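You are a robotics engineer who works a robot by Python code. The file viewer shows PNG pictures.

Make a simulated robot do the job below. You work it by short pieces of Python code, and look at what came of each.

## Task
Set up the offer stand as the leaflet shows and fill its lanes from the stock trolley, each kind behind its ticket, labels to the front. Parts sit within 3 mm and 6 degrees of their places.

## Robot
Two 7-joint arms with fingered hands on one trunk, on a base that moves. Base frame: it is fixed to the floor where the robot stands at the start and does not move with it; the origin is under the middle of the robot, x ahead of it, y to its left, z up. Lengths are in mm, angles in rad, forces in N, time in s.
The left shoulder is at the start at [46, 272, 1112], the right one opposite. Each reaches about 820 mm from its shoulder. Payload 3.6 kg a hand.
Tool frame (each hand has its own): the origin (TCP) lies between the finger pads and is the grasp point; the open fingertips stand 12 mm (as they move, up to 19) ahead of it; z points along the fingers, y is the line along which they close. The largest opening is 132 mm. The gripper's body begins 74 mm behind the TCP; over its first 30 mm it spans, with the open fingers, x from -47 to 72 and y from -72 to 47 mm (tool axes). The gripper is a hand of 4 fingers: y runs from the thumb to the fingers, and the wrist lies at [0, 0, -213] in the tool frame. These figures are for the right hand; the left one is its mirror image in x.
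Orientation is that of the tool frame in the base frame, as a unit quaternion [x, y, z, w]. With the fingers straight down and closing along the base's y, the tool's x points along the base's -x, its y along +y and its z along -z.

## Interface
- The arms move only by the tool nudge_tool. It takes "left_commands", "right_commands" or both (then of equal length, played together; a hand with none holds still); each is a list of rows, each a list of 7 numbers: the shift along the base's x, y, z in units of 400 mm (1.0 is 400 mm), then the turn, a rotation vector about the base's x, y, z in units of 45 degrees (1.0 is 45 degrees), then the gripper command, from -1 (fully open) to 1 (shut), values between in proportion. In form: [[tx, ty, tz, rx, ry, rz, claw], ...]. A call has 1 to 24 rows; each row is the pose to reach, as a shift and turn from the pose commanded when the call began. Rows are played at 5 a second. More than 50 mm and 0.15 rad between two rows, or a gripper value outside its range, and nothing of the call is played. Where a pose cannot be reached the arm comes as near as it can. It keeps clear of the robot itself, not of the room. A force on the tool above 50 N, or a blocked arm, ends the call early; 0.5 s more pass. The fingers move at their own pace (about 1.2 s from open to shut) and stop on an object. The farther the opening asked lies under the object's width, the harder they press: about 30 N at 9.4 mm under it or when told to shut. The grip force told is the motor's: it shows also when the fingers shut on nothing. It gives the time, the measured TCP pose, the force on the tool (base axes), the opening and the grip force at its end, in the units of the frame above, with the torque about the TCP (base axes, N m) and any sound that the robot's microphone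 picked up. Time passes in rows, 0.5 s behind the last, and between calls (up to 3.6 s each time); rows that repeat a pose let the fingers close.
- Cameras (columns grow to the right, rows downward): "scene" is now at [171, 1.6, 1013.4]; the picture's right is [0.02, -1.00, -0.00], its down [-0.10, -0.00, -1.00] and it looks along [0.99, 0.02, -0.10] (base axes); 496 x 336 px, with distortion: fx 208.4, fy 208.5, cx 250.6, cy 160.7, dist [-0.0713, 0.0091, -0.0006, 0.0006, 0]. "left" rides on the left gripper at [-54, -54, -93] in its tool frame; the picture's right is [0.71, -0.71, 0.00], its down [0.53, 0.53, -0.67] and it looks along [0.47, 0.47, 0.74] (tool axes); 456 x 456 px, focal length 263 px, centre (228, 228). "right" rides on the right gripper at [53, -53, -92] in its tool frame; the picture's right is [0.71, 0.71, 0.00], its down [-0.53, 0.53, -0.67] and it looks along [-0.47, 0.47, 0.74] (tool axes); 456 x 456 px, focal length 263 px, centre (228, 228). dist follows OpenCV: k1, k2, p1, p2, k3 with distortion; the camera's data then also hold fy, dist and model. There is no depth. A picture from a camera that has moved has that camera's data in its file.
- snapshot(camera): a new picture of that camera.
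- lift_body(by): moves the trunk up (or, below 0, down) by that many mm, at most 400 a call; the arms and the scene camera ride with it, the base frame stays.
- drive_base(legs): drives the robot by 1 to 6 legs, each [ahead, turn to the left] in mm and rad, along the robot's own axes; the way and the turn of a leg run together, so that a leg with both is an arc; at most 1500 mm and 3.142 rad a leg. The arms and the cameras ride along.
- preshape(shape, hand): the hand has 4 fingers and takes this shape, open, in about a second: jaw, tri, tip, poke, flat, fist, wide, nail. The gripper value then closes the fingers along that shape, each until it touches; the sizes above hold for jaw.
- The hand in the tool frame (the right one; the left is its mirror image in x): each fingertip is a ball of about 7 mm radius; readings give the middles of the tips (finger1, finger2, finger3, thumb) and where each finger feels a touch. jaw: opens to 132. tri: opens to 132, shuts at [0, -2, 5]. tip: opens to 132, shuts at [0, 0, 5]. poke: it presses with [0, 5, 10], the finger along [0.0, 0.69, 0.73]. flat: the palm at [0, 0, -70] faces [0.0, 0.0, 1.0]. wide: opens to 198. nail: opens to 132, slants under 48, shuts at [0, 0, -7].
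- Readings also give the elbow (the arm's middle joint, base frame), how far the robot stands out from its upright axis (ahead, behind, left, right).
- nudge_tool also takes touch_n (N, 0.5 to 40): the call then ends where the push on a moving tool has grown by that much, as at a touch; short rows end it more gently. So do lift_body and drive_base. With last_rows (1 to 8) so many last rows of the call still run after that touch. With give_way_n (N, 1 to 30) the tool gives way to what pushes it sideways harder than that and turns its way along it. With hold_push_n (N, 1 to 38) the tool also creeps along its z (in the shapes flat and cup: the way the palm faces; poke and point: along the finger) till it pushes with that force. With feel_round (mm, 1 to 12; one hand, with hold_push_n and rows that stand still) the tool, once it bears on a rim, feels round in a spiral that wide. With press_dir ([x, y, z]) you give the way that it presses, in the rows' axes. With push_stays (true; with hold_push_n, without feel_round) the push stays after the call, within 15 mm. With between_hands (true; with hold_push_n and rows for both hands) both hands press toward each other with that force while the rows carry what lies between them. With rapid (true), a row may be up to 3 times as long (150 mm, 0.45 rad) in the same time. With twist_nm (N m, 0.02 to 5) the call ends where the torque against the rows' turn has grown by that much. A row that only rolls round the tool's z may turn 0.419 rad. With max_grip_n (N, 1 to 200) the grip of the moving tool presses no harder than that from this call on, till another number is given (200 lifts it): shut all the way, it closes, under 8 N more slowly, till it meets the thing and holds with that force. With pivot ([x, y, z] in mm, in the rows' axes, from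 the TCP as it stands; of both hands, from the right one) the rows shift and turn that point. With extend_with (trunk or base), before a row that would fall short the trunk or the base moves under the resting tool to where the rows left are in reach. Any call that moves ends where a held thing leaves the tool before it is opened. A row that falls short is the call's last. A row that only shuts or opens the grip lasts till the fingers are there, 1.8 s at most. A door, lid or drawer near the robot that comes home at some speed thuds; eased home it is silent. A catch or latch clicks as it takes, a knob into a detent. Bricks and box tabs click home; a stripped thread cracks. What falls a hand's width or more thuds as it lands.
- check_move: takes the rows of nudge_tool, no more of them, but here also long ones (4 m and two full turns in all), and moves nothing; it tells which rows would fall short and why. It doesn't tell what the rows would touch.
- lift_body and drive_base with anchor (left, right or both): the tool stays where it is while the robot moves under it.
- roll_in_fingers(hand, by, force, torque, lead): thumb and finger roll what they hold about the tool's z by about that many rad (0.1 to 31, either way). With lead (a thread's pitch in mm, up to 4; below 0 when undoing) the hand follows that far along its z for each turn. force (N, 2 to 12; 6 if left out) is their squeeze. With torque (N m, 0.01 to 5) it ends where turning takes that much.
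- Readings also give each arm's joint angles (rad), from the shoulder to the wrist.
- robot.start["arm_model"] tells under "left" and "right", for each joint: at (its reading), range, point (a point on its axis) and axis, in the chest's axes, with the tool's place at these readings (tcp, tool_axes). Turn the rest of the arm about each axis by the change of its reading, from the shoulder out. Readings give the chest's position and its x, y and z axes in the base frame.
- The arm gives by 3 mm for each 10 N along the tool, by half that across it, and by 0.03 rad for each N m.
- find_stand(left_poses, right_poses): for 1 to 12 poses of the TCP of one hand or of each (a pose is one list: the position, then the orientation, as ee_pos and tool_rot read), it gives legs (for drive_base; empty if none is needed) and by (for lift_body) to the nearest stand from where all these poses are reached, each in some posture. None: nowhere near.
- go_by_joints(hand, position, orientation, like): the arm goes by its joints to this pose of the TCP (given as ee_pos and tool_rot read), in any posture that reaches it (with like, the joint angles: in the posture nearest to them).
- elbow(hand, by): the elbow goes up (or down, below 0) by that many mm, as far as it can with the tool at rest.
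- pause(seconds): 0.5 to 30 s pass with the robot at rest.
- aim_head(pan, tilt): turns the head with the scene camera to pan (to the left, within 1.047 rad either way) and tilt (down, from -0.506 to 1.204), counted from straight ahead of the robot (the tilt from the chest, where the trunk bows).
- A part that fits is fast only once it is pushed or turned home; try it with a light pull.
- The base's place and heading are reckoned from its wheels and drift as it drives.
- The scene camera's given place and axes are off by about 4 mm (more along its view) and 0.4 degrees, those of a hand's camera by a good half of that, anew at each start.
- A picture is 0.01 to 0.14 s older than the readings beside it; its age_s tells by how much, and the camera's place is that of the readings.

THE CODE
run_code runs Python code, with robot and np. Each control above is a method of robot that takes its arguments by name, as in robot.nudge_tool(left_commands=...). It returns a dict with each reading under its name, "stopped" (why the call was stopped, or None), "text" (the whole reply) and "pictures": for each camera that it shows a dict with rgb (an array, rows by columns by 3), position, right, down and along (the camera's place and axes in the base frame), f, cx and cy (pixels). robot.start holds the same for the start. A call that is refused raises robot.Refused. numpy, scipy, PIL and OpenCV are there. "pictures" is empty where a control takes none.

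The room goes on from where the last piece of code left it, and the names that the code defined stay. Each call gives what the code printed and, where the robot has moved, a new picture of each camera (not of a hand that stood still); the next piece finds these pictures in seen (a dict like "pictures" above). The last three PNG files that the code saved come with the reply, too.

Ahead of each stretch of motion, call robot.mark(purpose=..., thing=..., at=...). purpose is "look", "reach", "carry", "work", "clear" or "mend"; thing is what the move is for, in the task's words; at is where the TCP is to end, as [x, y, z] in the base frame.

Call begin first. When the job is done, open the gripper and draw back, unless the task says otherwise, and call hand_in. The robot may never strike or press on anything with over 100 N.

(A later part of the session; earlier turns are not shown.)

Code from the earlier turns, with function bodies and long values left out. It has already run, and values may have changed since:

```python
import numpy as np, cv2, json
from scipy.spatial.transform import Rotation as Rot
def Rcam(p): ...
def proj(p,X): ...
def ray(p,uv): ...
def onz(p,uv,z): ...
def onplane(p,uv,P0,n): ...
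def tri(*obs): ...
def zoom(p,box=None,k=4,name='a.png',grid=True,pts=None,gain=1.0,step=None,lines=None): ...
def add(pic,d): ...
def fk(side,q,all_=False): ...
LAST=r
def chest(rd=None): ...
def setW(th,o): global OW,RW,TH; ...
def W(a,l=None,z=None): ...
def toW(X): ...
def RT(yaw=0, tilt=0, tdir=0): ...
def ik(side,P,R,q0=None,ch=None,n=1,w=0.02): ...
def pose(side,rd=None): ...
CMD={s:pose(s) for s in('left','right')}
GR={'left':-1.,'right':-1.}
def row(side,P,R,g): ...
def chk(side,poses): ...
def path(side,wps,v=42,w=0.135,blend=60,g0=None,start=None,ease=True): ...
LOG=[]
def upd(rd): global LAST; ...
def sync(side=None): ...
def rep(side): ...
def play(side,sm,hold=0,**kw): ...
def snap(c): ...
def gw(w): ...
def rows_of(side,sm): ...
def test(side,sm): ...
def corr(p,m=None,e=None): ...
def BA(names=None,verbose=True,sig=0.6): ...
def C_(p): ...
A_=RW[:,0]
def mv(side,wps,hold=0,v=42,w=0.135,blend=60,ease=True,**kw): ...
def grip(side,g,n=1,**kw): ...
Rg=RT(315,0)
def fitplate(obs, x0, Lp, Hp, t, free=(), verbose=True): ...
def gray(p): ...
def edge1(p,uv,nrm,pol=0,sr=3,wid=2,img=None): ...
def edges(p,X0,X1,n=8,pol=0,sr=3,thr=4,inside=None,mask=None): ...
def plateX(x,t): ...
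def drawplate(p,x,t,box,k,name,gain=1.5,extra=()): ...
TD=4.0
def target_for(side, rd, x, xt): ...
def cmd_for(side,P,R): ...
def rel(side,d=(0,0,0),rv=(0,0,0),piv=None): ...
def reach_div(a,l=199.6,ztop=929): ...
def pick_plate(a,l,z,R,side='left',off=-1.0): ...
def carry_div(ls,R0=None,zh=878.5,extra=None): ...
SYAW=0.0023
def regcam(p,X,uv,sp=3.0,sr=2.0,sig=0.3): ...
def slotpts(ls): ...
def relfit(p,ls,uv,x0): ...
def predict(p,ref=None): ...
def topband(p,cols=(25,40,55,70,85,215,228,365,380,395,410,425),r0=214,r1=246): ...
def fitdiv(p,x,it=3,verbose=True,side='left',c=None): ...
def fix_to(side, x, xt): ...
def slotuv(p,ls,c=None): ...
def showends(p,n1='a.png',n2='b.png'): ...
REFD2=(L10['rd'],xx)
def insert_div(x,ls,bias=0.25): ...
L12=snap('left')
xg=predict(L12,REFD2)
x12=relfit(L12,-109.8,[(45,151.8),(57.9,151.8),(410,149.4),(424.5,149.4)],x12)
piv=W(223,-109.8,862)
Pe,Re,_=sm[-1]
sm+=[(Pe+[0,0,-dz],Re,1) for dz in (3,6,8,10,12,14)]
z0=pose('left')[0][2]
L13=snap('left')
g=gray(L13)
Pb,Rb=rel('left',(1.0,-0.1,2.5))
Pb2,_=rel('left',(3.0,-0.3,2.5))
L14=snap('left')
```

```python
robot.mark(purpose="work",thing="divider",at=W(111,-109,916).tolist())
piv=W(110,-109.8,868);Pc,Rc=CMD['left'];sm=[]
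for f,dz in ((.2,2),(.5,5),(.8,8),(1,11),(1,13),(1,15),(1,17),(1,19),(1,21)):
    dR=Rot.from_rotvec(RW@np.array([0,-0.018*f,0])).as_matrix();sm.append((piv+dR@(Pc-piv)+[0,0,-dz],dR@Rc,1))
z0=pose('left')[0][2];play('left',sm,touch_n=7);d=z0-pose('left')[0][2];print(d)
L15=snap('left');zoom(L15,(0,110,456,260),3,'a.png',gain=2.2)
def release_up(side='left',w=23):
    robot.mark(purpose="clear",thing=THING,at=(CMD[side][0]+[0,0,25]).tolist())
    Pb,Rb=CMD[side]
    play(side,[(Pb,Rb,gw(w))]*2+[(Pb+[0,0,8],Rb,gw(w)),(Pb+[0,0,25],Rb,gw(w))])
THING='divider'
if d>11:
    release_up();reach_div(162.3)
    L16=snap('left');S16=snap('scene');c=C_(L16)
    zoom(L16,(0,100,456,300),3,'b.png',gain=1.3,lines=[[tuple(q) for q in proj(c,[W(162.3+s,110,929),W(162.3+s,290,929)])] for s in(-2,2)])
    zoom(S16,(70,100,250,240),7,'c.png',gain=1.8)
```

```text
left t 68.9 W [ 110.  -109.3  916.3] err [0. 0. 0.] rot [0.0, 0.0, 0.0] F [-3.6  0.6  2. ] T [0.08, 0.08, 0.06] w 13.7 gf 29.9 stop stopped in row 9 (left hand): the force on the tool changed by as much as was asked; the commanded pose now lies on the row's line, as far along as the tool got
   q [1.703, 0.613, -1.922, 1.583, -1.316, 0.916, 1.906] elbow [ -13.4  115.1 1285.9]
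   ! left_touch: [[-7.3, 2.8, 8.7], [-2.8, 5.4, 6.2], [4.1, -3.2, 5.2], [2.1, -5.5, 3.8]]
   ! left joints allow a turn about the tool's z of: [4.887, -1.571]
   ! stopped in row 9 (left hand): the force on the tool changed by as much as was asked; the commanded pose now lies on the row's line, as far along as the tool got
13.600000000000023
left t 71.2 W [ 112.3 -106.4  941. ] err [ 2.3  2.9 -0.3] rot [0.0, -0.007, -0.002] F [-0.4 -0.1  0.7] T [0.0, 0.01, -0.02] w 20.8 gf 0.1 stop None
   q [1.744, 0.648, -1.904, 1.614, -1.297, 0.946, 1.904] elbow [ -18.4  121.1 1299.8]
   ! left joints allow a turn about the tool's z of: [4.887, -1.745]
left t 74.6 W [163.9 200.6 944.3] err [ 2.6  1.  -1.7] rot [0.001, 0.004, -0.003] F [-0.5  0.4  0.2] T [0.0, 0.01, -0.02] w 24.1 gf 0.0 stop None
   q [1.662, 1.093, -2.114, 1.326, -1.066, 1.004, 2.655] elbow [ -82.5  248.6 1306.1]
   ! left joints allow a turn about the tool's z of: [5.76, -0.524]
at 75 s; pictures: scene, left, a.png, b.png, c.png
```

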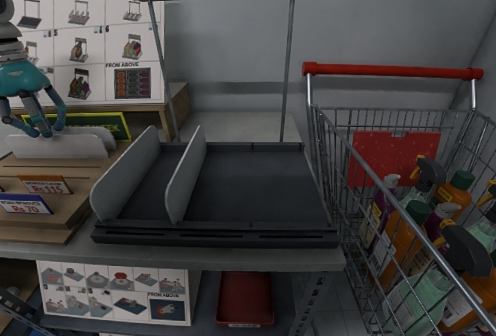

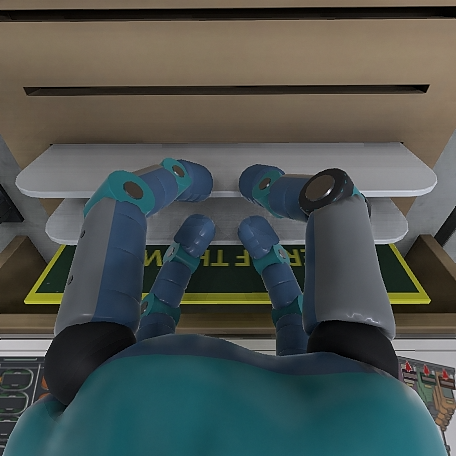

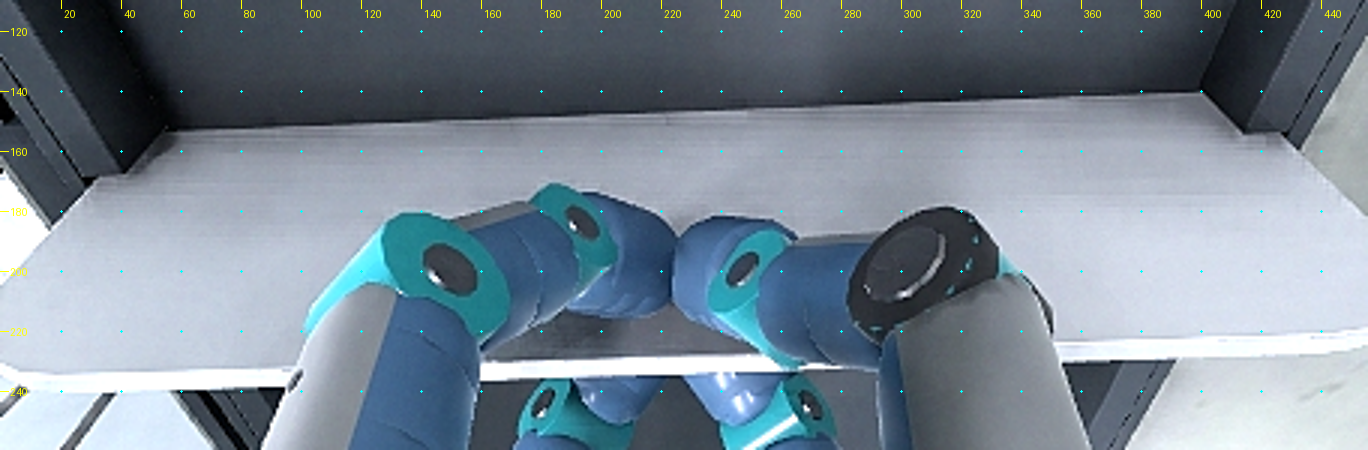

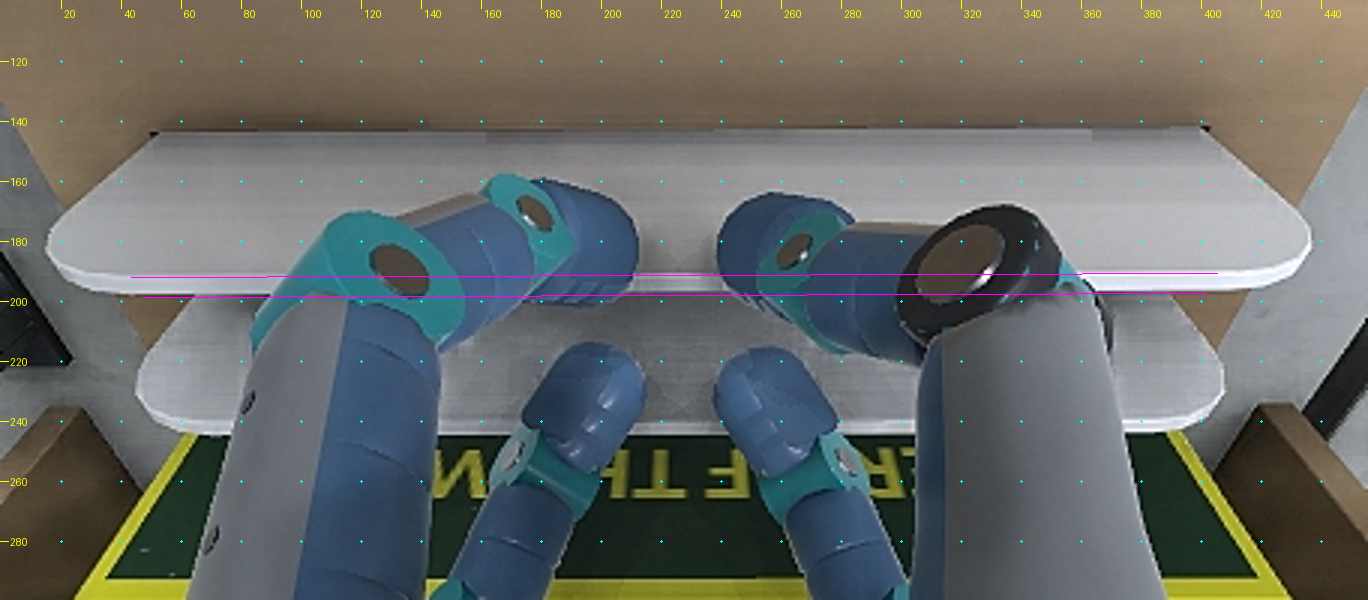

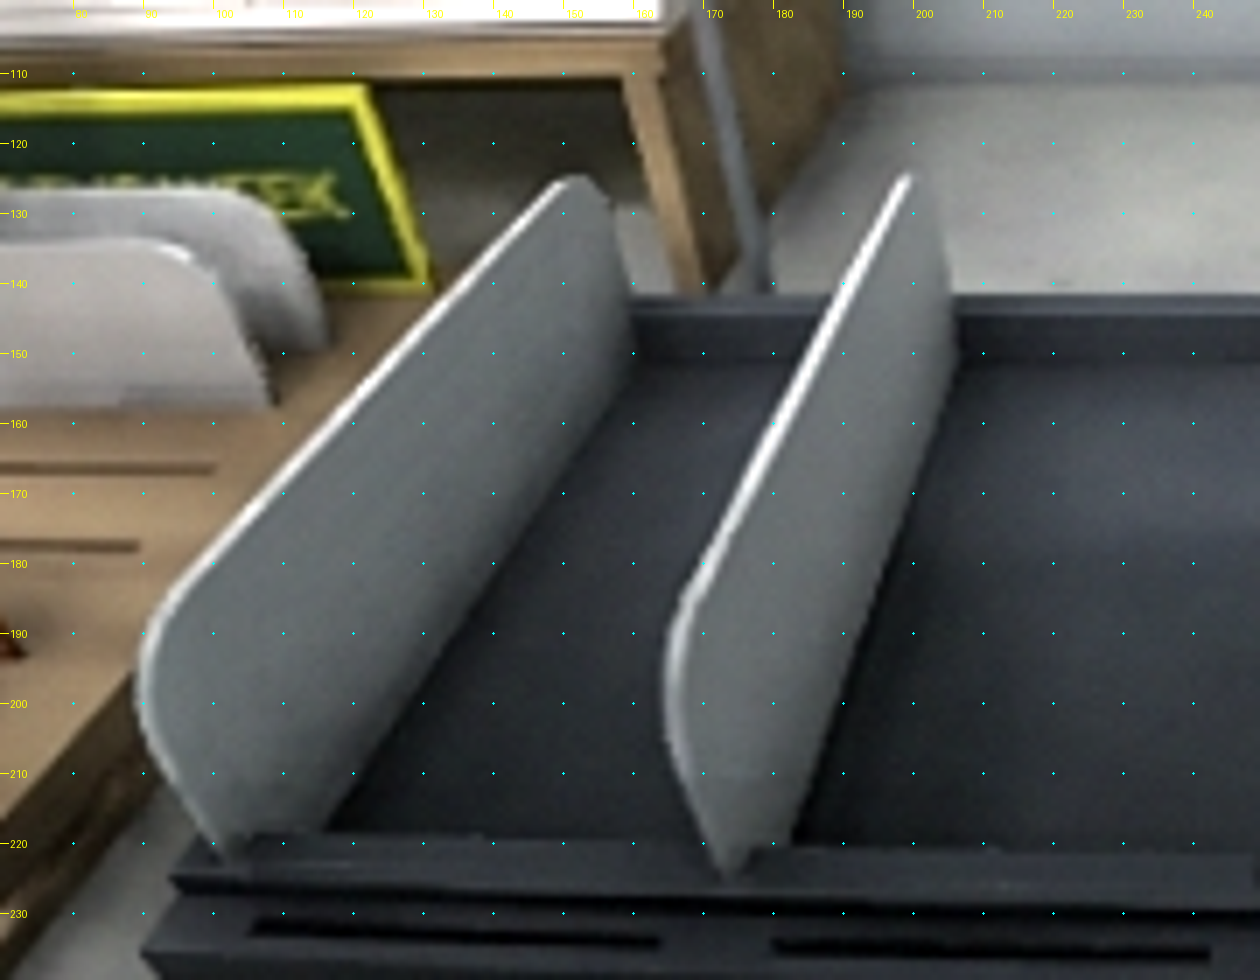

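```python
for d in LOG:
    if 'clock' in d: print(d['clock'],'R',toW(d['right_ee_pos']),'chest',toW(d['chest position']),d['chest axes'][0][2],d['chest axes'][2][1],'head',d['robot x, y, heading'],'L',toW(d['left_ee_pos']),d['right_joint angles'][:4])
```

```text
16.4 R [  37.  -540.6 1455.8] chest [-352.9 -225.6 1326.8] -0.0022 0.0007 head [479.0, -633.2, 0.337] L [  62.  -182.5 1532. ] [2.159, 1.337, -1.429, 1.546]
18.3 R [  37.9 -540.5 1346.7] chest [-351.7 -224.3 1216. ] -0.0116 0.0038 head [478.9, -633.2, 0.337] L [  62.  -182.2 1423. ] [2.173, 1.342, -1.433, 1.552]
21.8 R [  37.  -540.5 1345.3] chest [-351.5 -224.5 1216.2] -0.0118 0.0037 head [478.9, -633.2, 0.335] L [ 116.2  -25.1 1316. ] [2.171, 1.344, -1.433, 1.553]
25.8 R [  36.9 -540.  1345.4] chest [-351.5 -224.3 1216.3] -0.0118 0.0039 head [478.9, -633.2, 0.335] L [ 215.9  118.9 1152.4] [2.171, 1.344, -1.433, 1.553]
28.0 R [  37.  -540.1 1345.4] chest [-351.5 -224.3 1216.3] -0.0118 0.0039 head [478.9, -633.2, 0.335] L [ 94.5 197.  974.9] [2.171, 1.344, -1.433, 1.553]
28.5 R [  37.  -540.1 1345.4] chest [-351.4 -224.3 1216.2] -0.0119 0.004 head [478.9, -633.2, 0.335] L [ 94.5 196.9 974.9] [2.171, 1.344, -1.433, 1.553]
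29.2 R [  37.  -540.1 1345.4] chest [-351.4 -224.3 1216.2] -0.0119 0.0039 head [478.9, -633.2, 0.335] L [ 94.6 199.1 943.9] [2.171, 1.344, -1.433, 1.553]
30.5 R [  37.1 -540.  1345.3] chest [-351.4 -224.3 1216.2] -0.012 0.004 head [478.9, -633.2, 0.335] L [ 92.7 198.8 925.3] [2.171, 1.344, -1.433, 1.553]
32.2 R [  37.9 -541.2 1345.1] chest [-351.3 -224.2 1216.2] -0.0121 0.0041 head [478.9, -633.2, 0.335] L [ 92.3 199.1 923.2] [2.171, 1.344, -1.433, 1.553]
33.3 R [  37.8 -541.3 1345. ] chest [-351.4 -224.3 1216.2] -0.0119 0.0039 head [478.9, -633.2, 0.335] L [ 92.8 198.  949.8] [2.171, 1.344, -1.433, 1.553]
37.4 R [  37.6 -541.3 1345.1] chest [-351.5 -224.3 1216. ] -0.0119 0.0039 head [478.9, -633.2, 0.335] L [108.   -0.3 955.2] [2.173, 1.344, -1.433, 1.553]
38.9 R [  37.8 -541.1 1345.1] chest [-351.3 -224.2 1216. ] -0.012 0.0041 head [478.9, -633.2, 0.335] L [112.7  -1.4 940.1] [2.173, 1.344, -1.433, 1.553]
40.2 R [  37.7 -541.3 1345. ] chest [-351.4 -224.3 1215.9] -0.0119 0.0039 head [478.9, -633.2, 0.335] L [111.6  -2.1 936.7] [2.173, 1.344, -1.433, 1.553]
43.3 R [  37.5 -541.4 1345.1] chest [-351.6 -224.4 1216. ] -0.0117 0.0038 head [478.9, -633.2, 0.335] L [110.4   0.2 918.3] [2.173, 1.344, -1.433, 1.553]
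45.3 R [  37.3 -540.9 1346.1] chest [-351.9 -224.4 1215.9] -0.0116 0.0038 head [478.9, -633.2, 0.335] L [111.2  -1.2 918.5] [2.171, 1.346, -1.433, 1.555]
46.4 R [  37.9 -540.7 1346. ] chest [-351.3 -224.3 1216. ] -0.012 0.004 head [478.9, -633.2, 0.335] L [109.1  -1.  921.1] [2.171, 1.344, -1.433, 1.555]
47.6 R [  37.9 -540.8 1345.9] chest [-351.3 -224.4 1216. ] -0.012 0.0039 head [478.9, -633.2, 0.335] L [110.3  -1.5 918.2] [2.171, 1.346, -1.433, 1.555]
49.7 R [  37.9 -540.7 1345.9] chest [-351.4 -224.3 1216. ] -0.012 0.004 head [478.9, -633.2, 0.335] L [110.1  -0.  941.3] [2.171, 1.346, -1.433, 1.555]
53.1 R [  37.6 -540.8 1346. ] chest [-351.6 -224.3 1216.1] -0.0118 0.0039 head [478.9, -633.2, 0.335] L [127.  200.6 947.3] [2.171, 1.346, -1.433, 1.555]
54.5 R [  38.  -540.6 1345.9] chest [-351.3 -224.2 1216.1] -0.0121 0.0041 head [478.9, -633.2, 0.335] L [128.9 198.3 922.5] [2.171, 1.346, -1.433, 1.555]
56.3 R [  39.  -541.4 1345.3] chest [-351.3 -224.5 1216.1] -0.012 0.0038 head [478.9, -633.2, 0.335] L [129.4 198.5 922.9] [2.171, 1.346, -1.433, 1.555]
60.9 R [  39.  -541.3 1345.3] chest [-351.2 -224.4 1216. ] -0.0121 0.004 head [478.9, -633.2, 0.335] L [ 113.6 -109.   942.9] [2.171, 1.346, -1.433, 1.555]
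62.2 R [  38.9 -541.3 1345.3] chest [-351.3 -224.3 1216. ] -0.0121 0.004 head [478.9, -633.2, 0.335] L [ 108.2 -110.4  936.5] [2.171, 1.346, -1.433, 1.555]
64.2 R [  39.3 -541.3 1345.1] chest [-350.4 -224.9 1216.9] -0.0124 0.0041 head [478.9, -633.2, 0.335] L [ 111.8 -108.9  929.8] [2.171, 1.346, -1.433, 1.555]
65.8 R [  39.3 -541.4 1345.1] chest [-350.5 -225.1 1216.9] -0.0123 0.0039 head [478.9, -633.2, 0.335] L [ 111.4 -109.2  928.1] [2.171, 1.346, -1.433, 1.555]
66.6 R [  38.5 -541.4 1345.5] chest [-351.1 -224.3 1216.4] -0.0116 0.0038 head [478.9, -633.2, 0.335] L [ 112.9 -108.1  929.9] [2.171, 1.346, -1.433, 1.555]
68.9 R [  37.1 -540.7 1345.6] chest [-351.5 -224.2 1216.4] -0.0112 0.0037 head [478.9, -633.2, 0.335] L [ 110.  -109.3  916.3] [2.169, 1.346, -1.433, 1.555]
71.2 R [  38.4 -541.6 1344.5] chest [-350.7 -224.3 1216.4] -0.0119 0.0039 head [478.9, -633.2, 0.335] L [ 112.3 -106.4  941. ] [2.169, 1.346, -1.433, 1.555]
74.6 R [  38.5 -541.6 1344. ] chest [-352.  -223.7 1218. ] -0.0118 0.0039 head [478.9, -633.2, 0.335] L [163.9 200.6 944.3] [2.168, 1.347, -1.435, 1.56]
at 75 s; pictures: none, as the robot has not moved
```

```python
def relax(side,k=0.6):
    Pm,Rm=pose(side);Pc,Rc=CMD[side]
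    CMD[side]=(Pc+k*(Pm-Pc),Rot.from_rotvec(k*Rot.from_matrix(Rm@Rc.T).as_rotvec()).as_matrix()@Rc)
def pick_plate(a,l,z,R,side='left',off=-1.0,**kw):
    relax(side,0.8);Pn=W(a+off,l,z)
    P0_,_=CMD[side];n=int(np.ceil((P0_[2]-Pn[2])/5))
    sm=[(np.r_[Pn[:2],zz],R,GR[side]) for zz in np.linspace(P0_[2],Pn[2],n+1)[1:]]
    ok=play(side,sm,touch_n=3)
    if not ok: return False
    relax(side,0.5);Pn=W(a,l,z)
    return play(side,[(Pn,R,gw(12))]+[(Pn,R,1)]*2,**kw)
ok=pick_plate(162.0,199.6,923,Rg)
if ok:
    sm=carry_div(-218.0,zh=886);t=test('left',sm)
    if 'every row' in t:
        play('left',sm,hold=2)
        L17=snap('left');S17=snap('scene')
        zoom(L17,(45,125,105,163),20,'a.png',gain=2.4,step=5);zoom(L17,(365,122,425,160),20,'b.png',gain=2.4,step=5);print(slotuv(L17,-218))
```

```text
left t 76.0 W [160.6 198.7 924.2] err [-0.4 -0.9  1.2] rot [0.002, -0.001, 0.003] F [ 0.1 -0.9 -0.6] T [-0.0, -0.01, 0.0] w 24.1 gf 0.1 stop None
   q [1.625, 1.079, -2.121, 1.332, -1.082, 0.953, 2.677] elbow [ -77.6  252.4 1295.5]
   ! left joints allow a turn about the tool's z of: [5.76, -0.524]
left t 77.4 W [160.8 200.  922.3] err [-1.2  0.4 -0.7] rot [0.0, 0.0, 0.003] F [-1.   0.9 -0.2] T [-0.07, 0.0, 0.01] w 6.5 gf 30.4 stop None
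   q [1.62, 1.073, -2.117, 1.318, -1.079, 0.955, 2.669] elbow [ -80.4  247.9 1288.9]
   ! left_touch: [[-7.3, 3.3, 8.8], [-2.1, 5.7, 5.7], [5.7, -1.8, 6.3], [2.0, -6.2, 4.2]]
   ! left joints allow a turn about the tool's z of: [5.76, -0.524]
22 rows: every row is in reach
left t 82.7 W [ 112.8 -216.8  950.2] err [1.9 0.7 0.5] rot [-0.007, -0.002, 0.002] F [ 0.1  0.2 -1. ] T [0.01, -0.01, -0.02] w 6.6 gf 29.6 stop None
   q [1.759, 0.339, -1.806, 1.307, -1.173, 1.084, 1.916] elbow [  -4.4   26.5 1281. ]
   ! left_touch: [[-6.0, 3.0, 9.3], [-2.3, 4.7, 7.1], [5.2, -1.6, 5.6], [1.8, -4.6, 3.6]]
   ! left joints allow a turn about the tool's z of: [4.887, -1.396]
[[ 58.8 138.1]
 [ 70.6 138. ]
 [391.6 134.2]
 [404.8 134. ]]
at 83 s; pictures: scene, left, a.png, b.png
```

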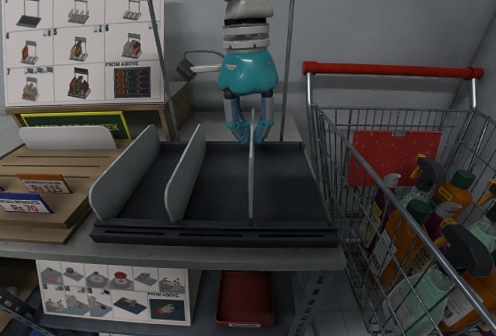

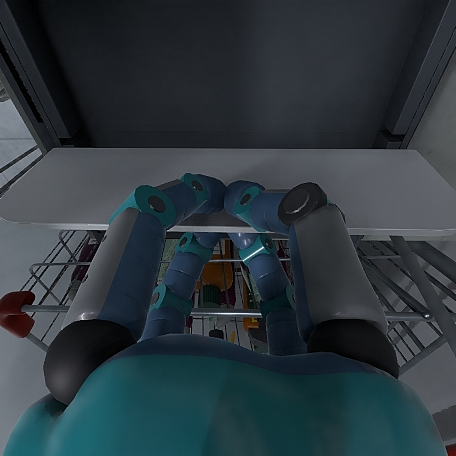

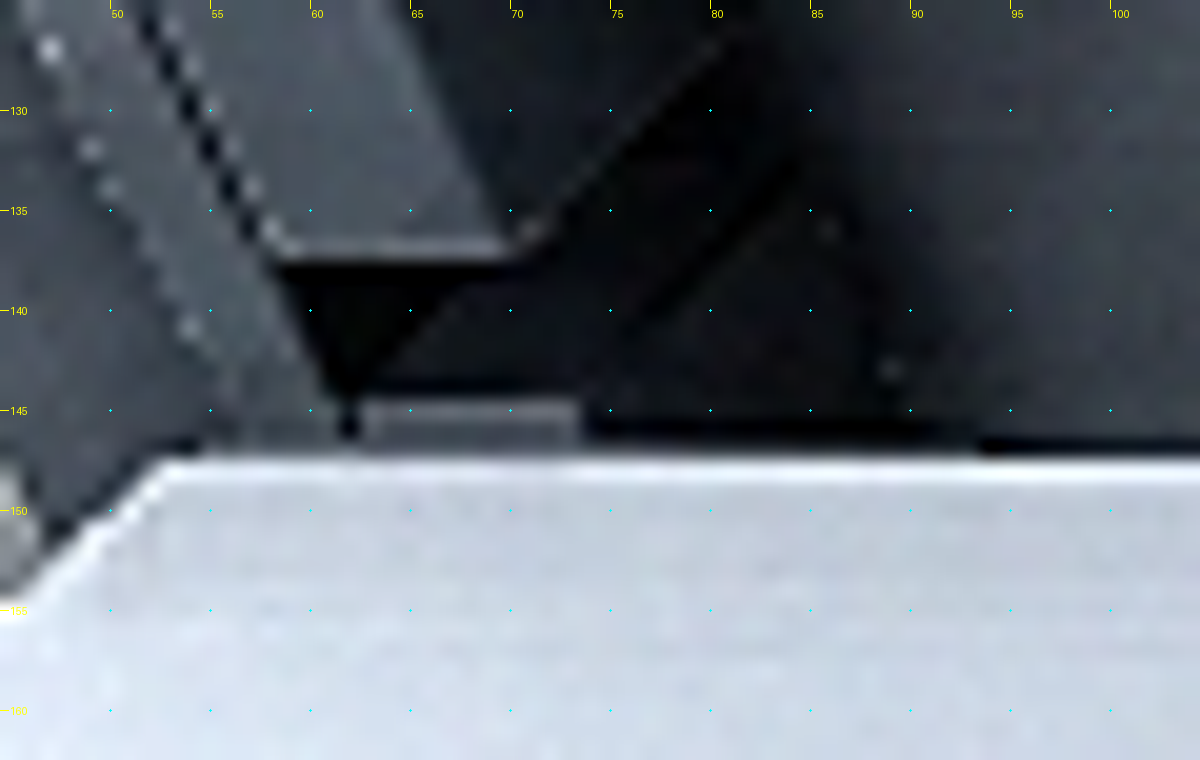

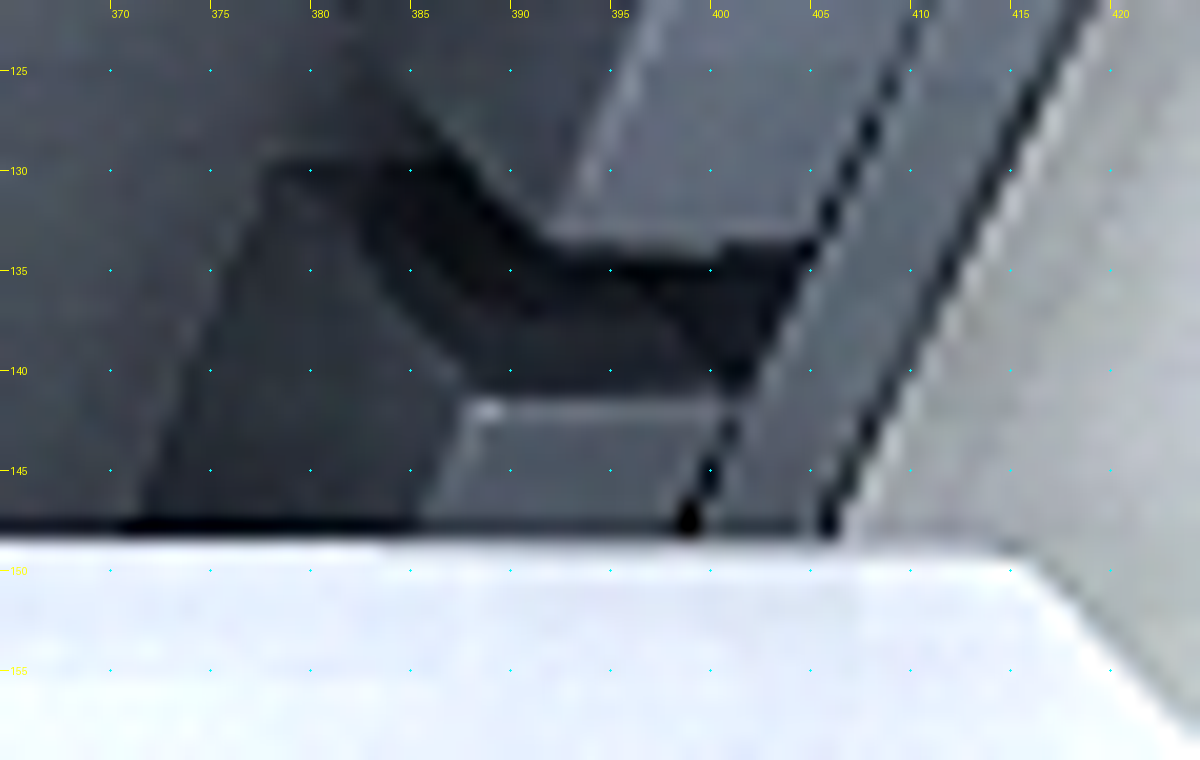

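```python
xg=predict(L17);xg[4]-=0.02
xx=fitdiv(L17,xg);drawplate(L17,xx,TD,(0,110,456,260),3,'a.png')
x17=relfit(L17,-218,[(58.2,137.5),(70.3,137.5),(391.8,134.0),(405.2,133.8)],xx)
drawplate(S17,xx,TD,(215,100,290,240),9,'b.png',gain=1.8)
```

```text
plate [ 111.  -217.7  887.7] [-0.0111, -0.0148, -0.005] [227.7  70.5] sd [0.553, 0.13, 0.252, 0.004, 0.005, 0.004, 0.1, 0.282] 
res [ 0.4  0.3  0.4  0.4  0.6 -0.5  0.1 -0.1 -0.3 -0.4 -0.5  0.4  0.1 -0.3  0.2 -0.1 -0.2  0.3  0.2 -0.1 -0.  -0.2 -0.4 -0.4 -0.5 -0.4  0.4  0.4  0.2  0.  -0.1
  0.  -0.4 -0.5 -0.8 -0.5 -0.3 -0.   0.1  0.4  0.6  0.9  0.   0.  -0.1 -0.  -0.   0.1  0.1  0.1 -0.   0.4  0. ]
reg [ 0.   0.1  0.4 -0.1  0.3 -0.8] res [ 0.1  0.1 -0.1 -0.   0.1 -0.1 -0.1  0. ]
plate [ 111.1 -217.6  888.1] [-0.0084, -0.0082, -0.0091]  off: a 1.1  lateral front 1.65 rear -0.87  height front 15.7 rear 17.5
at 83 s; pictures: a.png, b.png
```

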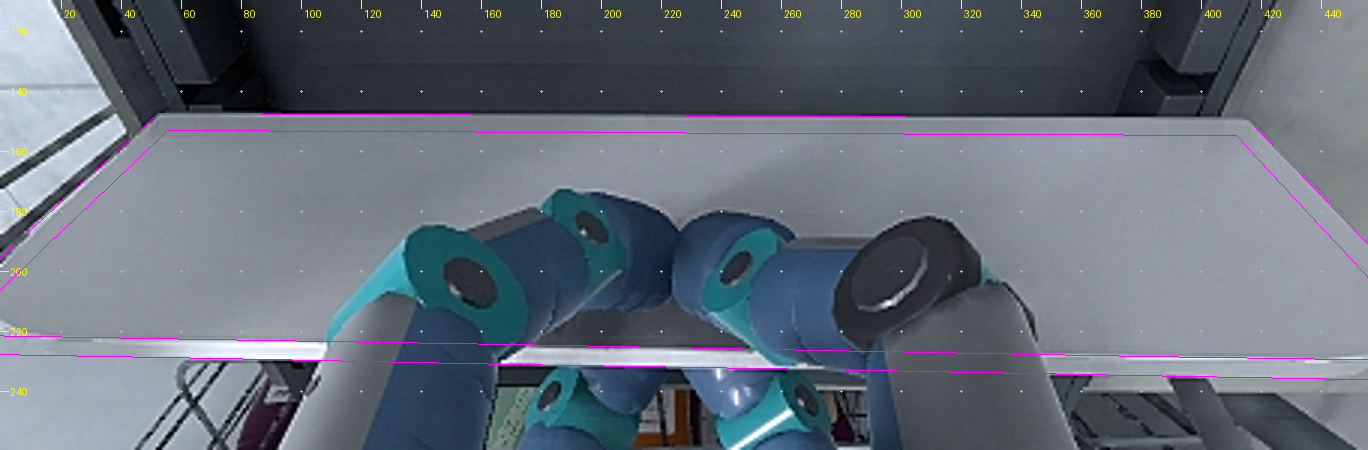

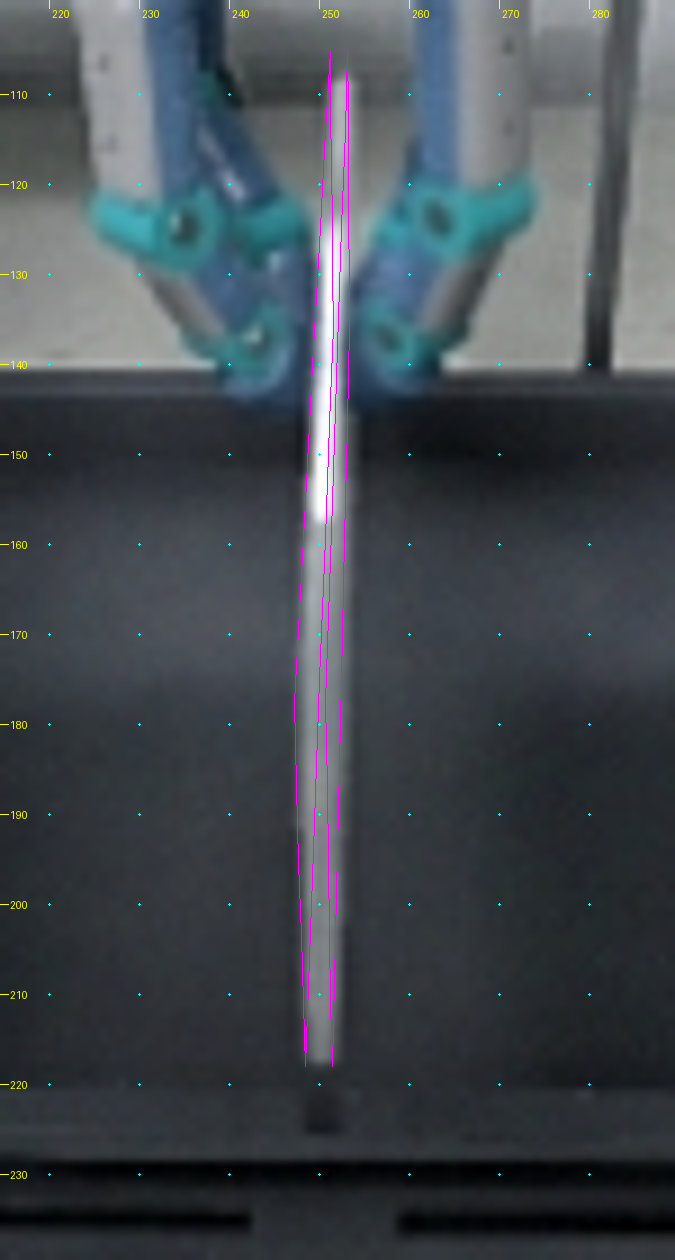

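```python
def centroid(p,row0,row1,c0,c1,dark=False):
    g=gray(p)[row0:row1+1,c0:c1+1].mean(0);bg=(g[0]+g[1]+g[-1]+g[-2])/4;w=np.clip((bg-g) if dark else (g-bg),0,None)
    return (w*np.arange(c0,c1+1)).sum()/w.sum()
cs=C_(S17)
uF=centroid(S16,222,224,244,257,True);uB=centroid(S16,145,149,246,259,True);print('slots',uF,uB)
uP=centroid(S17,213,216,243,257);print('plate front bottom',uP,centroid(S17,190,194,242,258))
print(toW(onplane(C_(S16),(uF,223),W(-2,0,0),A_)),toW(onplane(C_(S16),(uB,147),W(218,0,0),A_)),toW(onplane(cs,(uP,214.5),W(-3,0,0),A_)))
print(toW(onplane(cs,(252.6,112),W(218,0,0),A_)),toW(onplane(cs,(centroid(S17,190,194,242,258),192),W(-3,0,0),A_)))
X=plateX(xx,TD);print(toW(X((-1,0,0))),toW(X((1,0,0))),toW(X((1,0,.9))))
```

```text
slots 250.18087649402395 252.31472868217054
plate front bottom 250.2877250409165 250.17496759859281
[  -2.  -217.3  876.5] [ 218.  -217.9  866.5] [  -3.  -217.6  893.3]
[ 218.  -218.4  947.6] [  -3.  -217.6  933.5]
[  -2.8 -217.1  886. ] [ 224.8 -218.2  889.4] [ 223.9 -217.5  952.9]
at 83 s; pictures: none, as the robot has not moved
```

```python
xe=np.r_[111.0,-218.2,887.3,-0.008,-0.015,0.0015]
def corr_desc(side,x,xt,last=6,**kw):
    Pn,Rn=fix_to(side,x,xt);g=GR[side];Pc,Rc=CMD[side];dz=Pc[2]-Pn[2]
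    top=min(last,max(dz,0))
    sm=[(Pn+[0,0,(dz+top)/2],Rn,g),(Pn+[0,0,top],Rn,g),(Pn+[0,0,top*.5],Rn,g),(Pn,Rn,g),(Pn,Rn,g)]
    return play(side,sm,**kw)
corr_desc('left',xe,[110.2,-218,875.5,0,0,SYAW])
L18=snap('left');S18=snap('scene');showends(L18);print(slotuv(L18,-218))
uP=centroid(S18,215,218,243,257);print(toW(onplane(C_(S18),(uP,216.5),W(-3,0,0),A_)))
zoom(S18,(215,100,290,240),9,'c.png',gain=1.8)
```

```text
left t 84.2 W [ 112.6 -216.6  939.1] err [1.5 1.2 1.2] rot [-0.0, -0.005, 0.001] F [ 0.5  0.  -0.7] T [0.03, -0.02, 0.01] w 6.7 gf 29.9 stop None
   q [1.74, 0.316, -1.815, 1.278, -1.173, 1.091, 1.906] elbow [  -8.9   20.1 1272. ]
   ! left_touch: [[-5.8, 3.2, 8.9], [-3.5, 5.5, 6.1], [4.7, -1.3, 5.6], [1.3, -5.1, 3.8]]
   ! left joints allow a turn about the tool's z of: [4.887, -1.396]
[[ 53.1 146.4]
 [ 65.3 146.3]
 [400.1 145.4]
 [414.  145.4]]
[  -3.  -216.5  889.3]
at 84 s; pictures: scene, left, a.png, b.png, c.png
```

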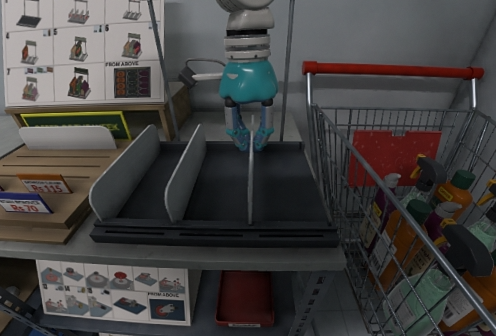

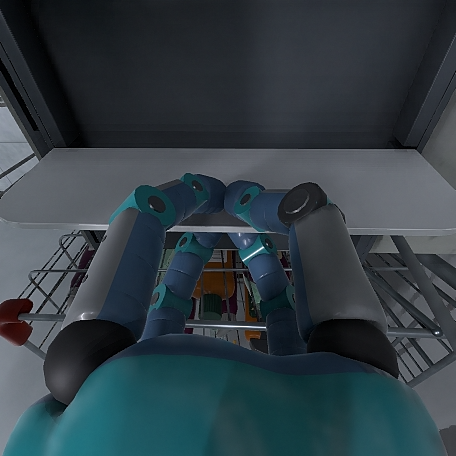

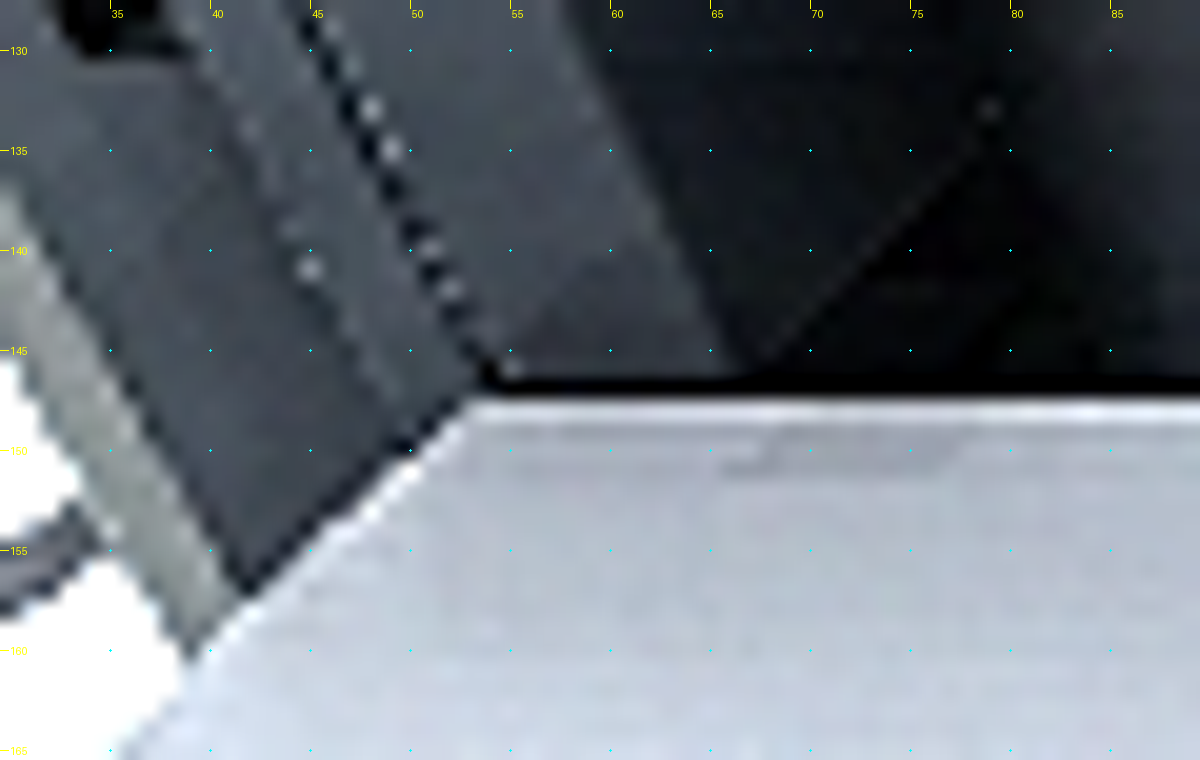

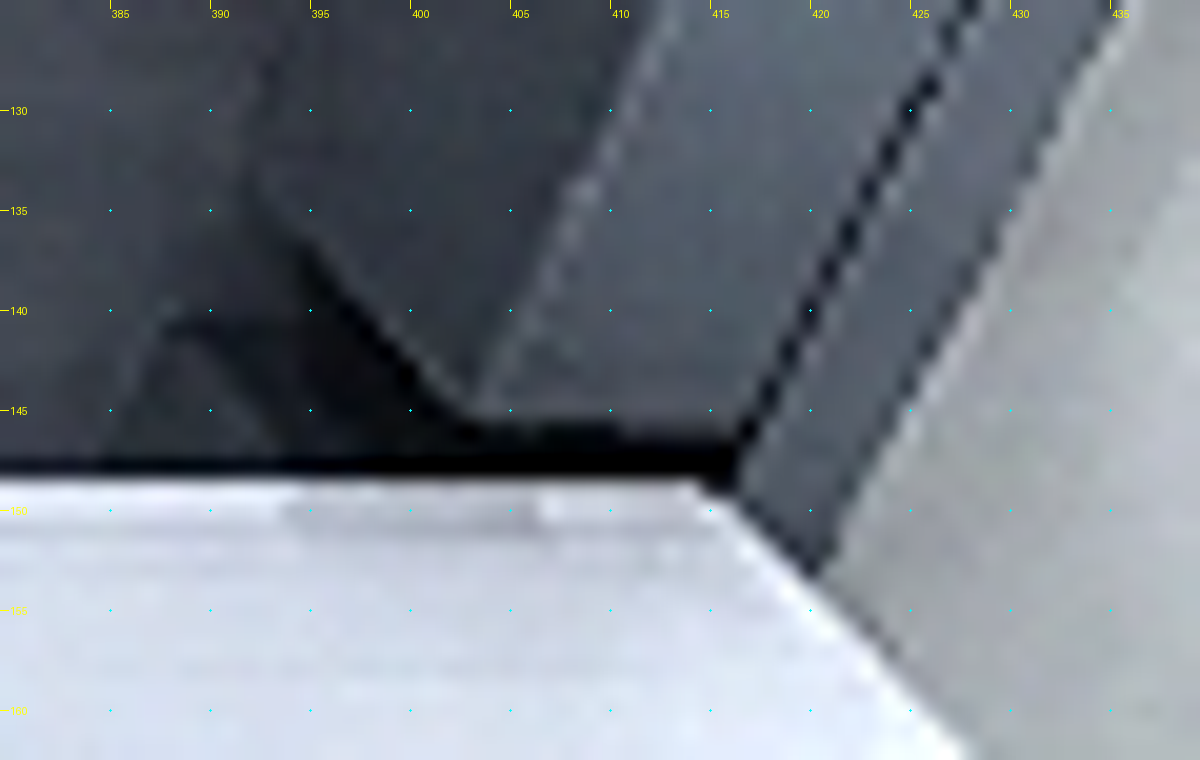

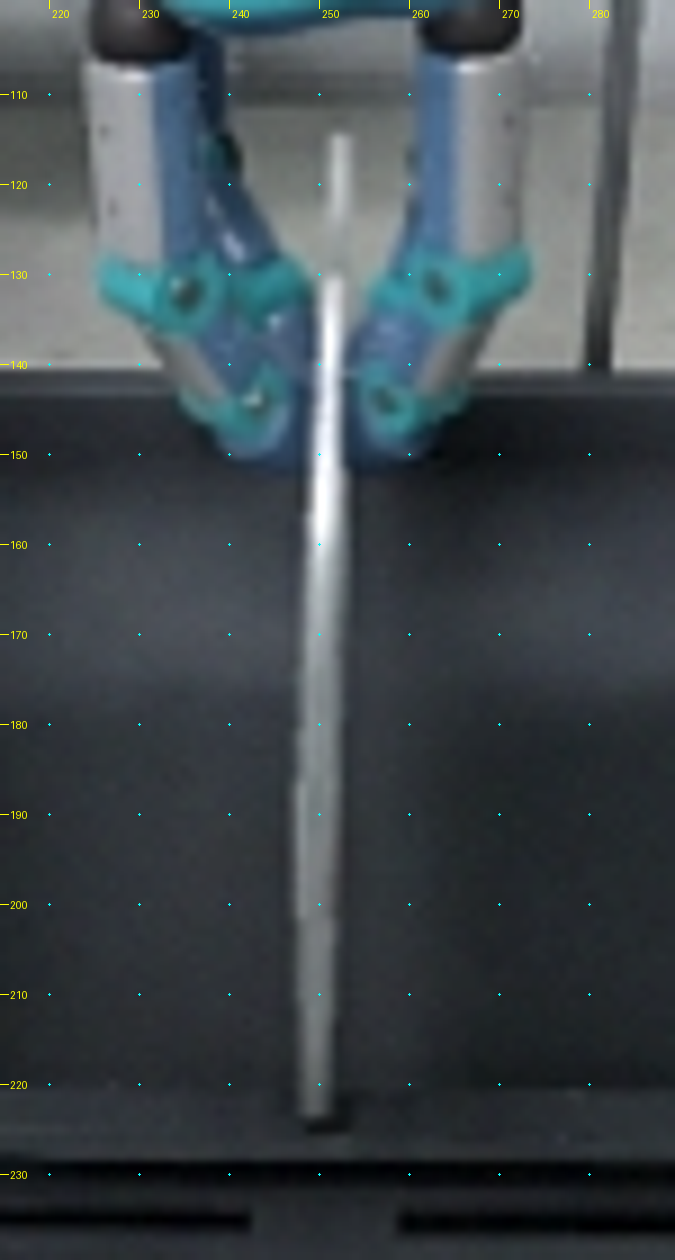

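```python
x18=relfit(L18,-218,[(54.0,146.7),(66.8,146.6),(402.8,146.0),(417,146.1)],fitdiv(L18,predict(L18,(L17['rd'],xx)),verbose=False))
robot.mark(purpose="work",thing="divider",at=W(112,-217.5,917).tolist())
Pb,Rb=rel('left',(1.5,-0.8,0),(0,0,0.002))
def lower_home(Pb,Rb,h,depth=18.5,touch=4,side='left'):
    sm=[(Pb,Rb,1)]+[(Pb+[0,0,-dz],Rb,1) for dz in [h-2,h,h+2,h+5]+list(np.arange(h+8,h+depth-2,3.5))+[h+depth-1,h+depth+1,h+depth+3,h+depth+5,h+depth+7]]
    z0=pose(side)[0][2];play(side,sm,touch_n=touch);d=z0-pose(side)[0][2]
    print('went down',round(d,1),'of',round(h+depth,1));return d>h+depth-3.5
ok=lower_home(Pb,Rb,4)
L19=snap('left');S19=snap('scene');zoom(L19,(0,110,456,260),3,'a.png',gain=2.2)
```

```text
reg [-1.3 -0.5  0.8 -0.   0.2 -0.8] res [ 0.3 -0.  -0.3  0.1  0.1  0.  -0.1 -0.1]
plate [ 109.6 -216.7  875.4] [0.0013, 0.0018, -0.0042]  off: a -0.4  lateral front 1.97 rear 0.55  height front 4.1 rear 3.7
left t 86.2 W [ 113.2 -218.2  927.1] err [0. 0. 0.] rot [0.0, 0.0, 0.0] F [-0.  -0.1  1.8] T [-0.02, -0.2, -0.02] w 6.8 gf 30.6 stop stopped in row 8 (left hand): the force on the tool changed by as much as was asked; the commanded pose now lies on the row's line, as far along as the tool got
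   q [1.723, 0.298, -1.826, 1.258, -1.189, 1.073, 1.904] elbow [  -6.3   17.6 1262.9]
   ! left_touch: [[-6.1, 2.3, 9.6], [-2.1, 5.2, 7.5], [5.2, -2.5, 6.2], [2.4, -5.2, 4.6]]
   ! left joints allow a turn about the tool's z of: [4.887, -1.396]
   ! stopped in row 8 (left hand): the force on the tool changed by as much as was asked; the commanded pose now lies on the row's line, as far along as the tool got
went down 12.0 of 22.5
at 86 s; pictures: scene, left, a.png
```

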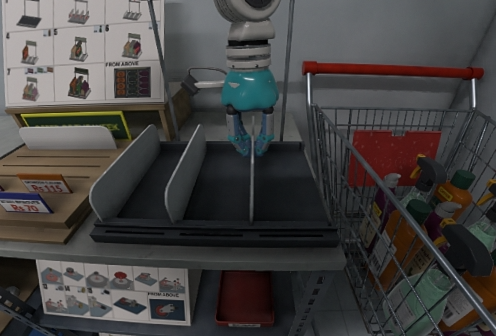

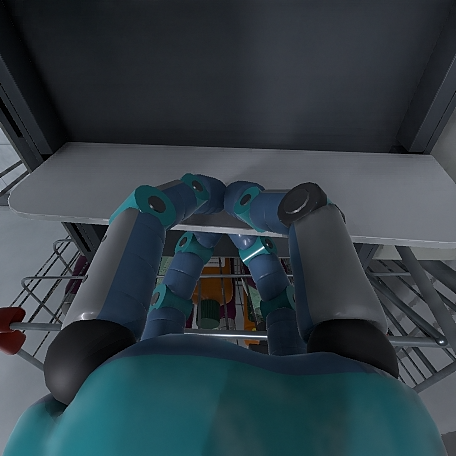

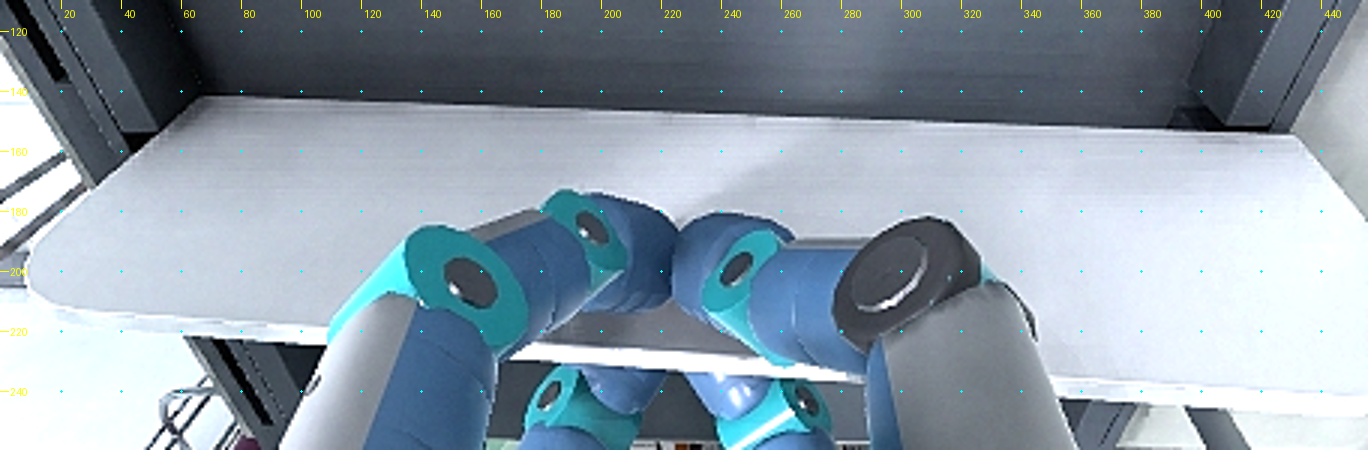

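```python
zoom(L19,(25,132,85,170),20,'a.png',gain=2.4,step=5);zoom(L19,(385,132,445,170),20,'b.png',gain=2.4,step=5);print(slotuv(L19,-218))
zoom(S19,(215,100,290,240),9,'c.png',gain=1.8)
```

```text
[[ 39.1 152.9]
 [ 52.1 152.8]
 [407.6 149.8]
 [422.3 149.7]]
at 86 s; pictures: a.png, b.png, c.png
```

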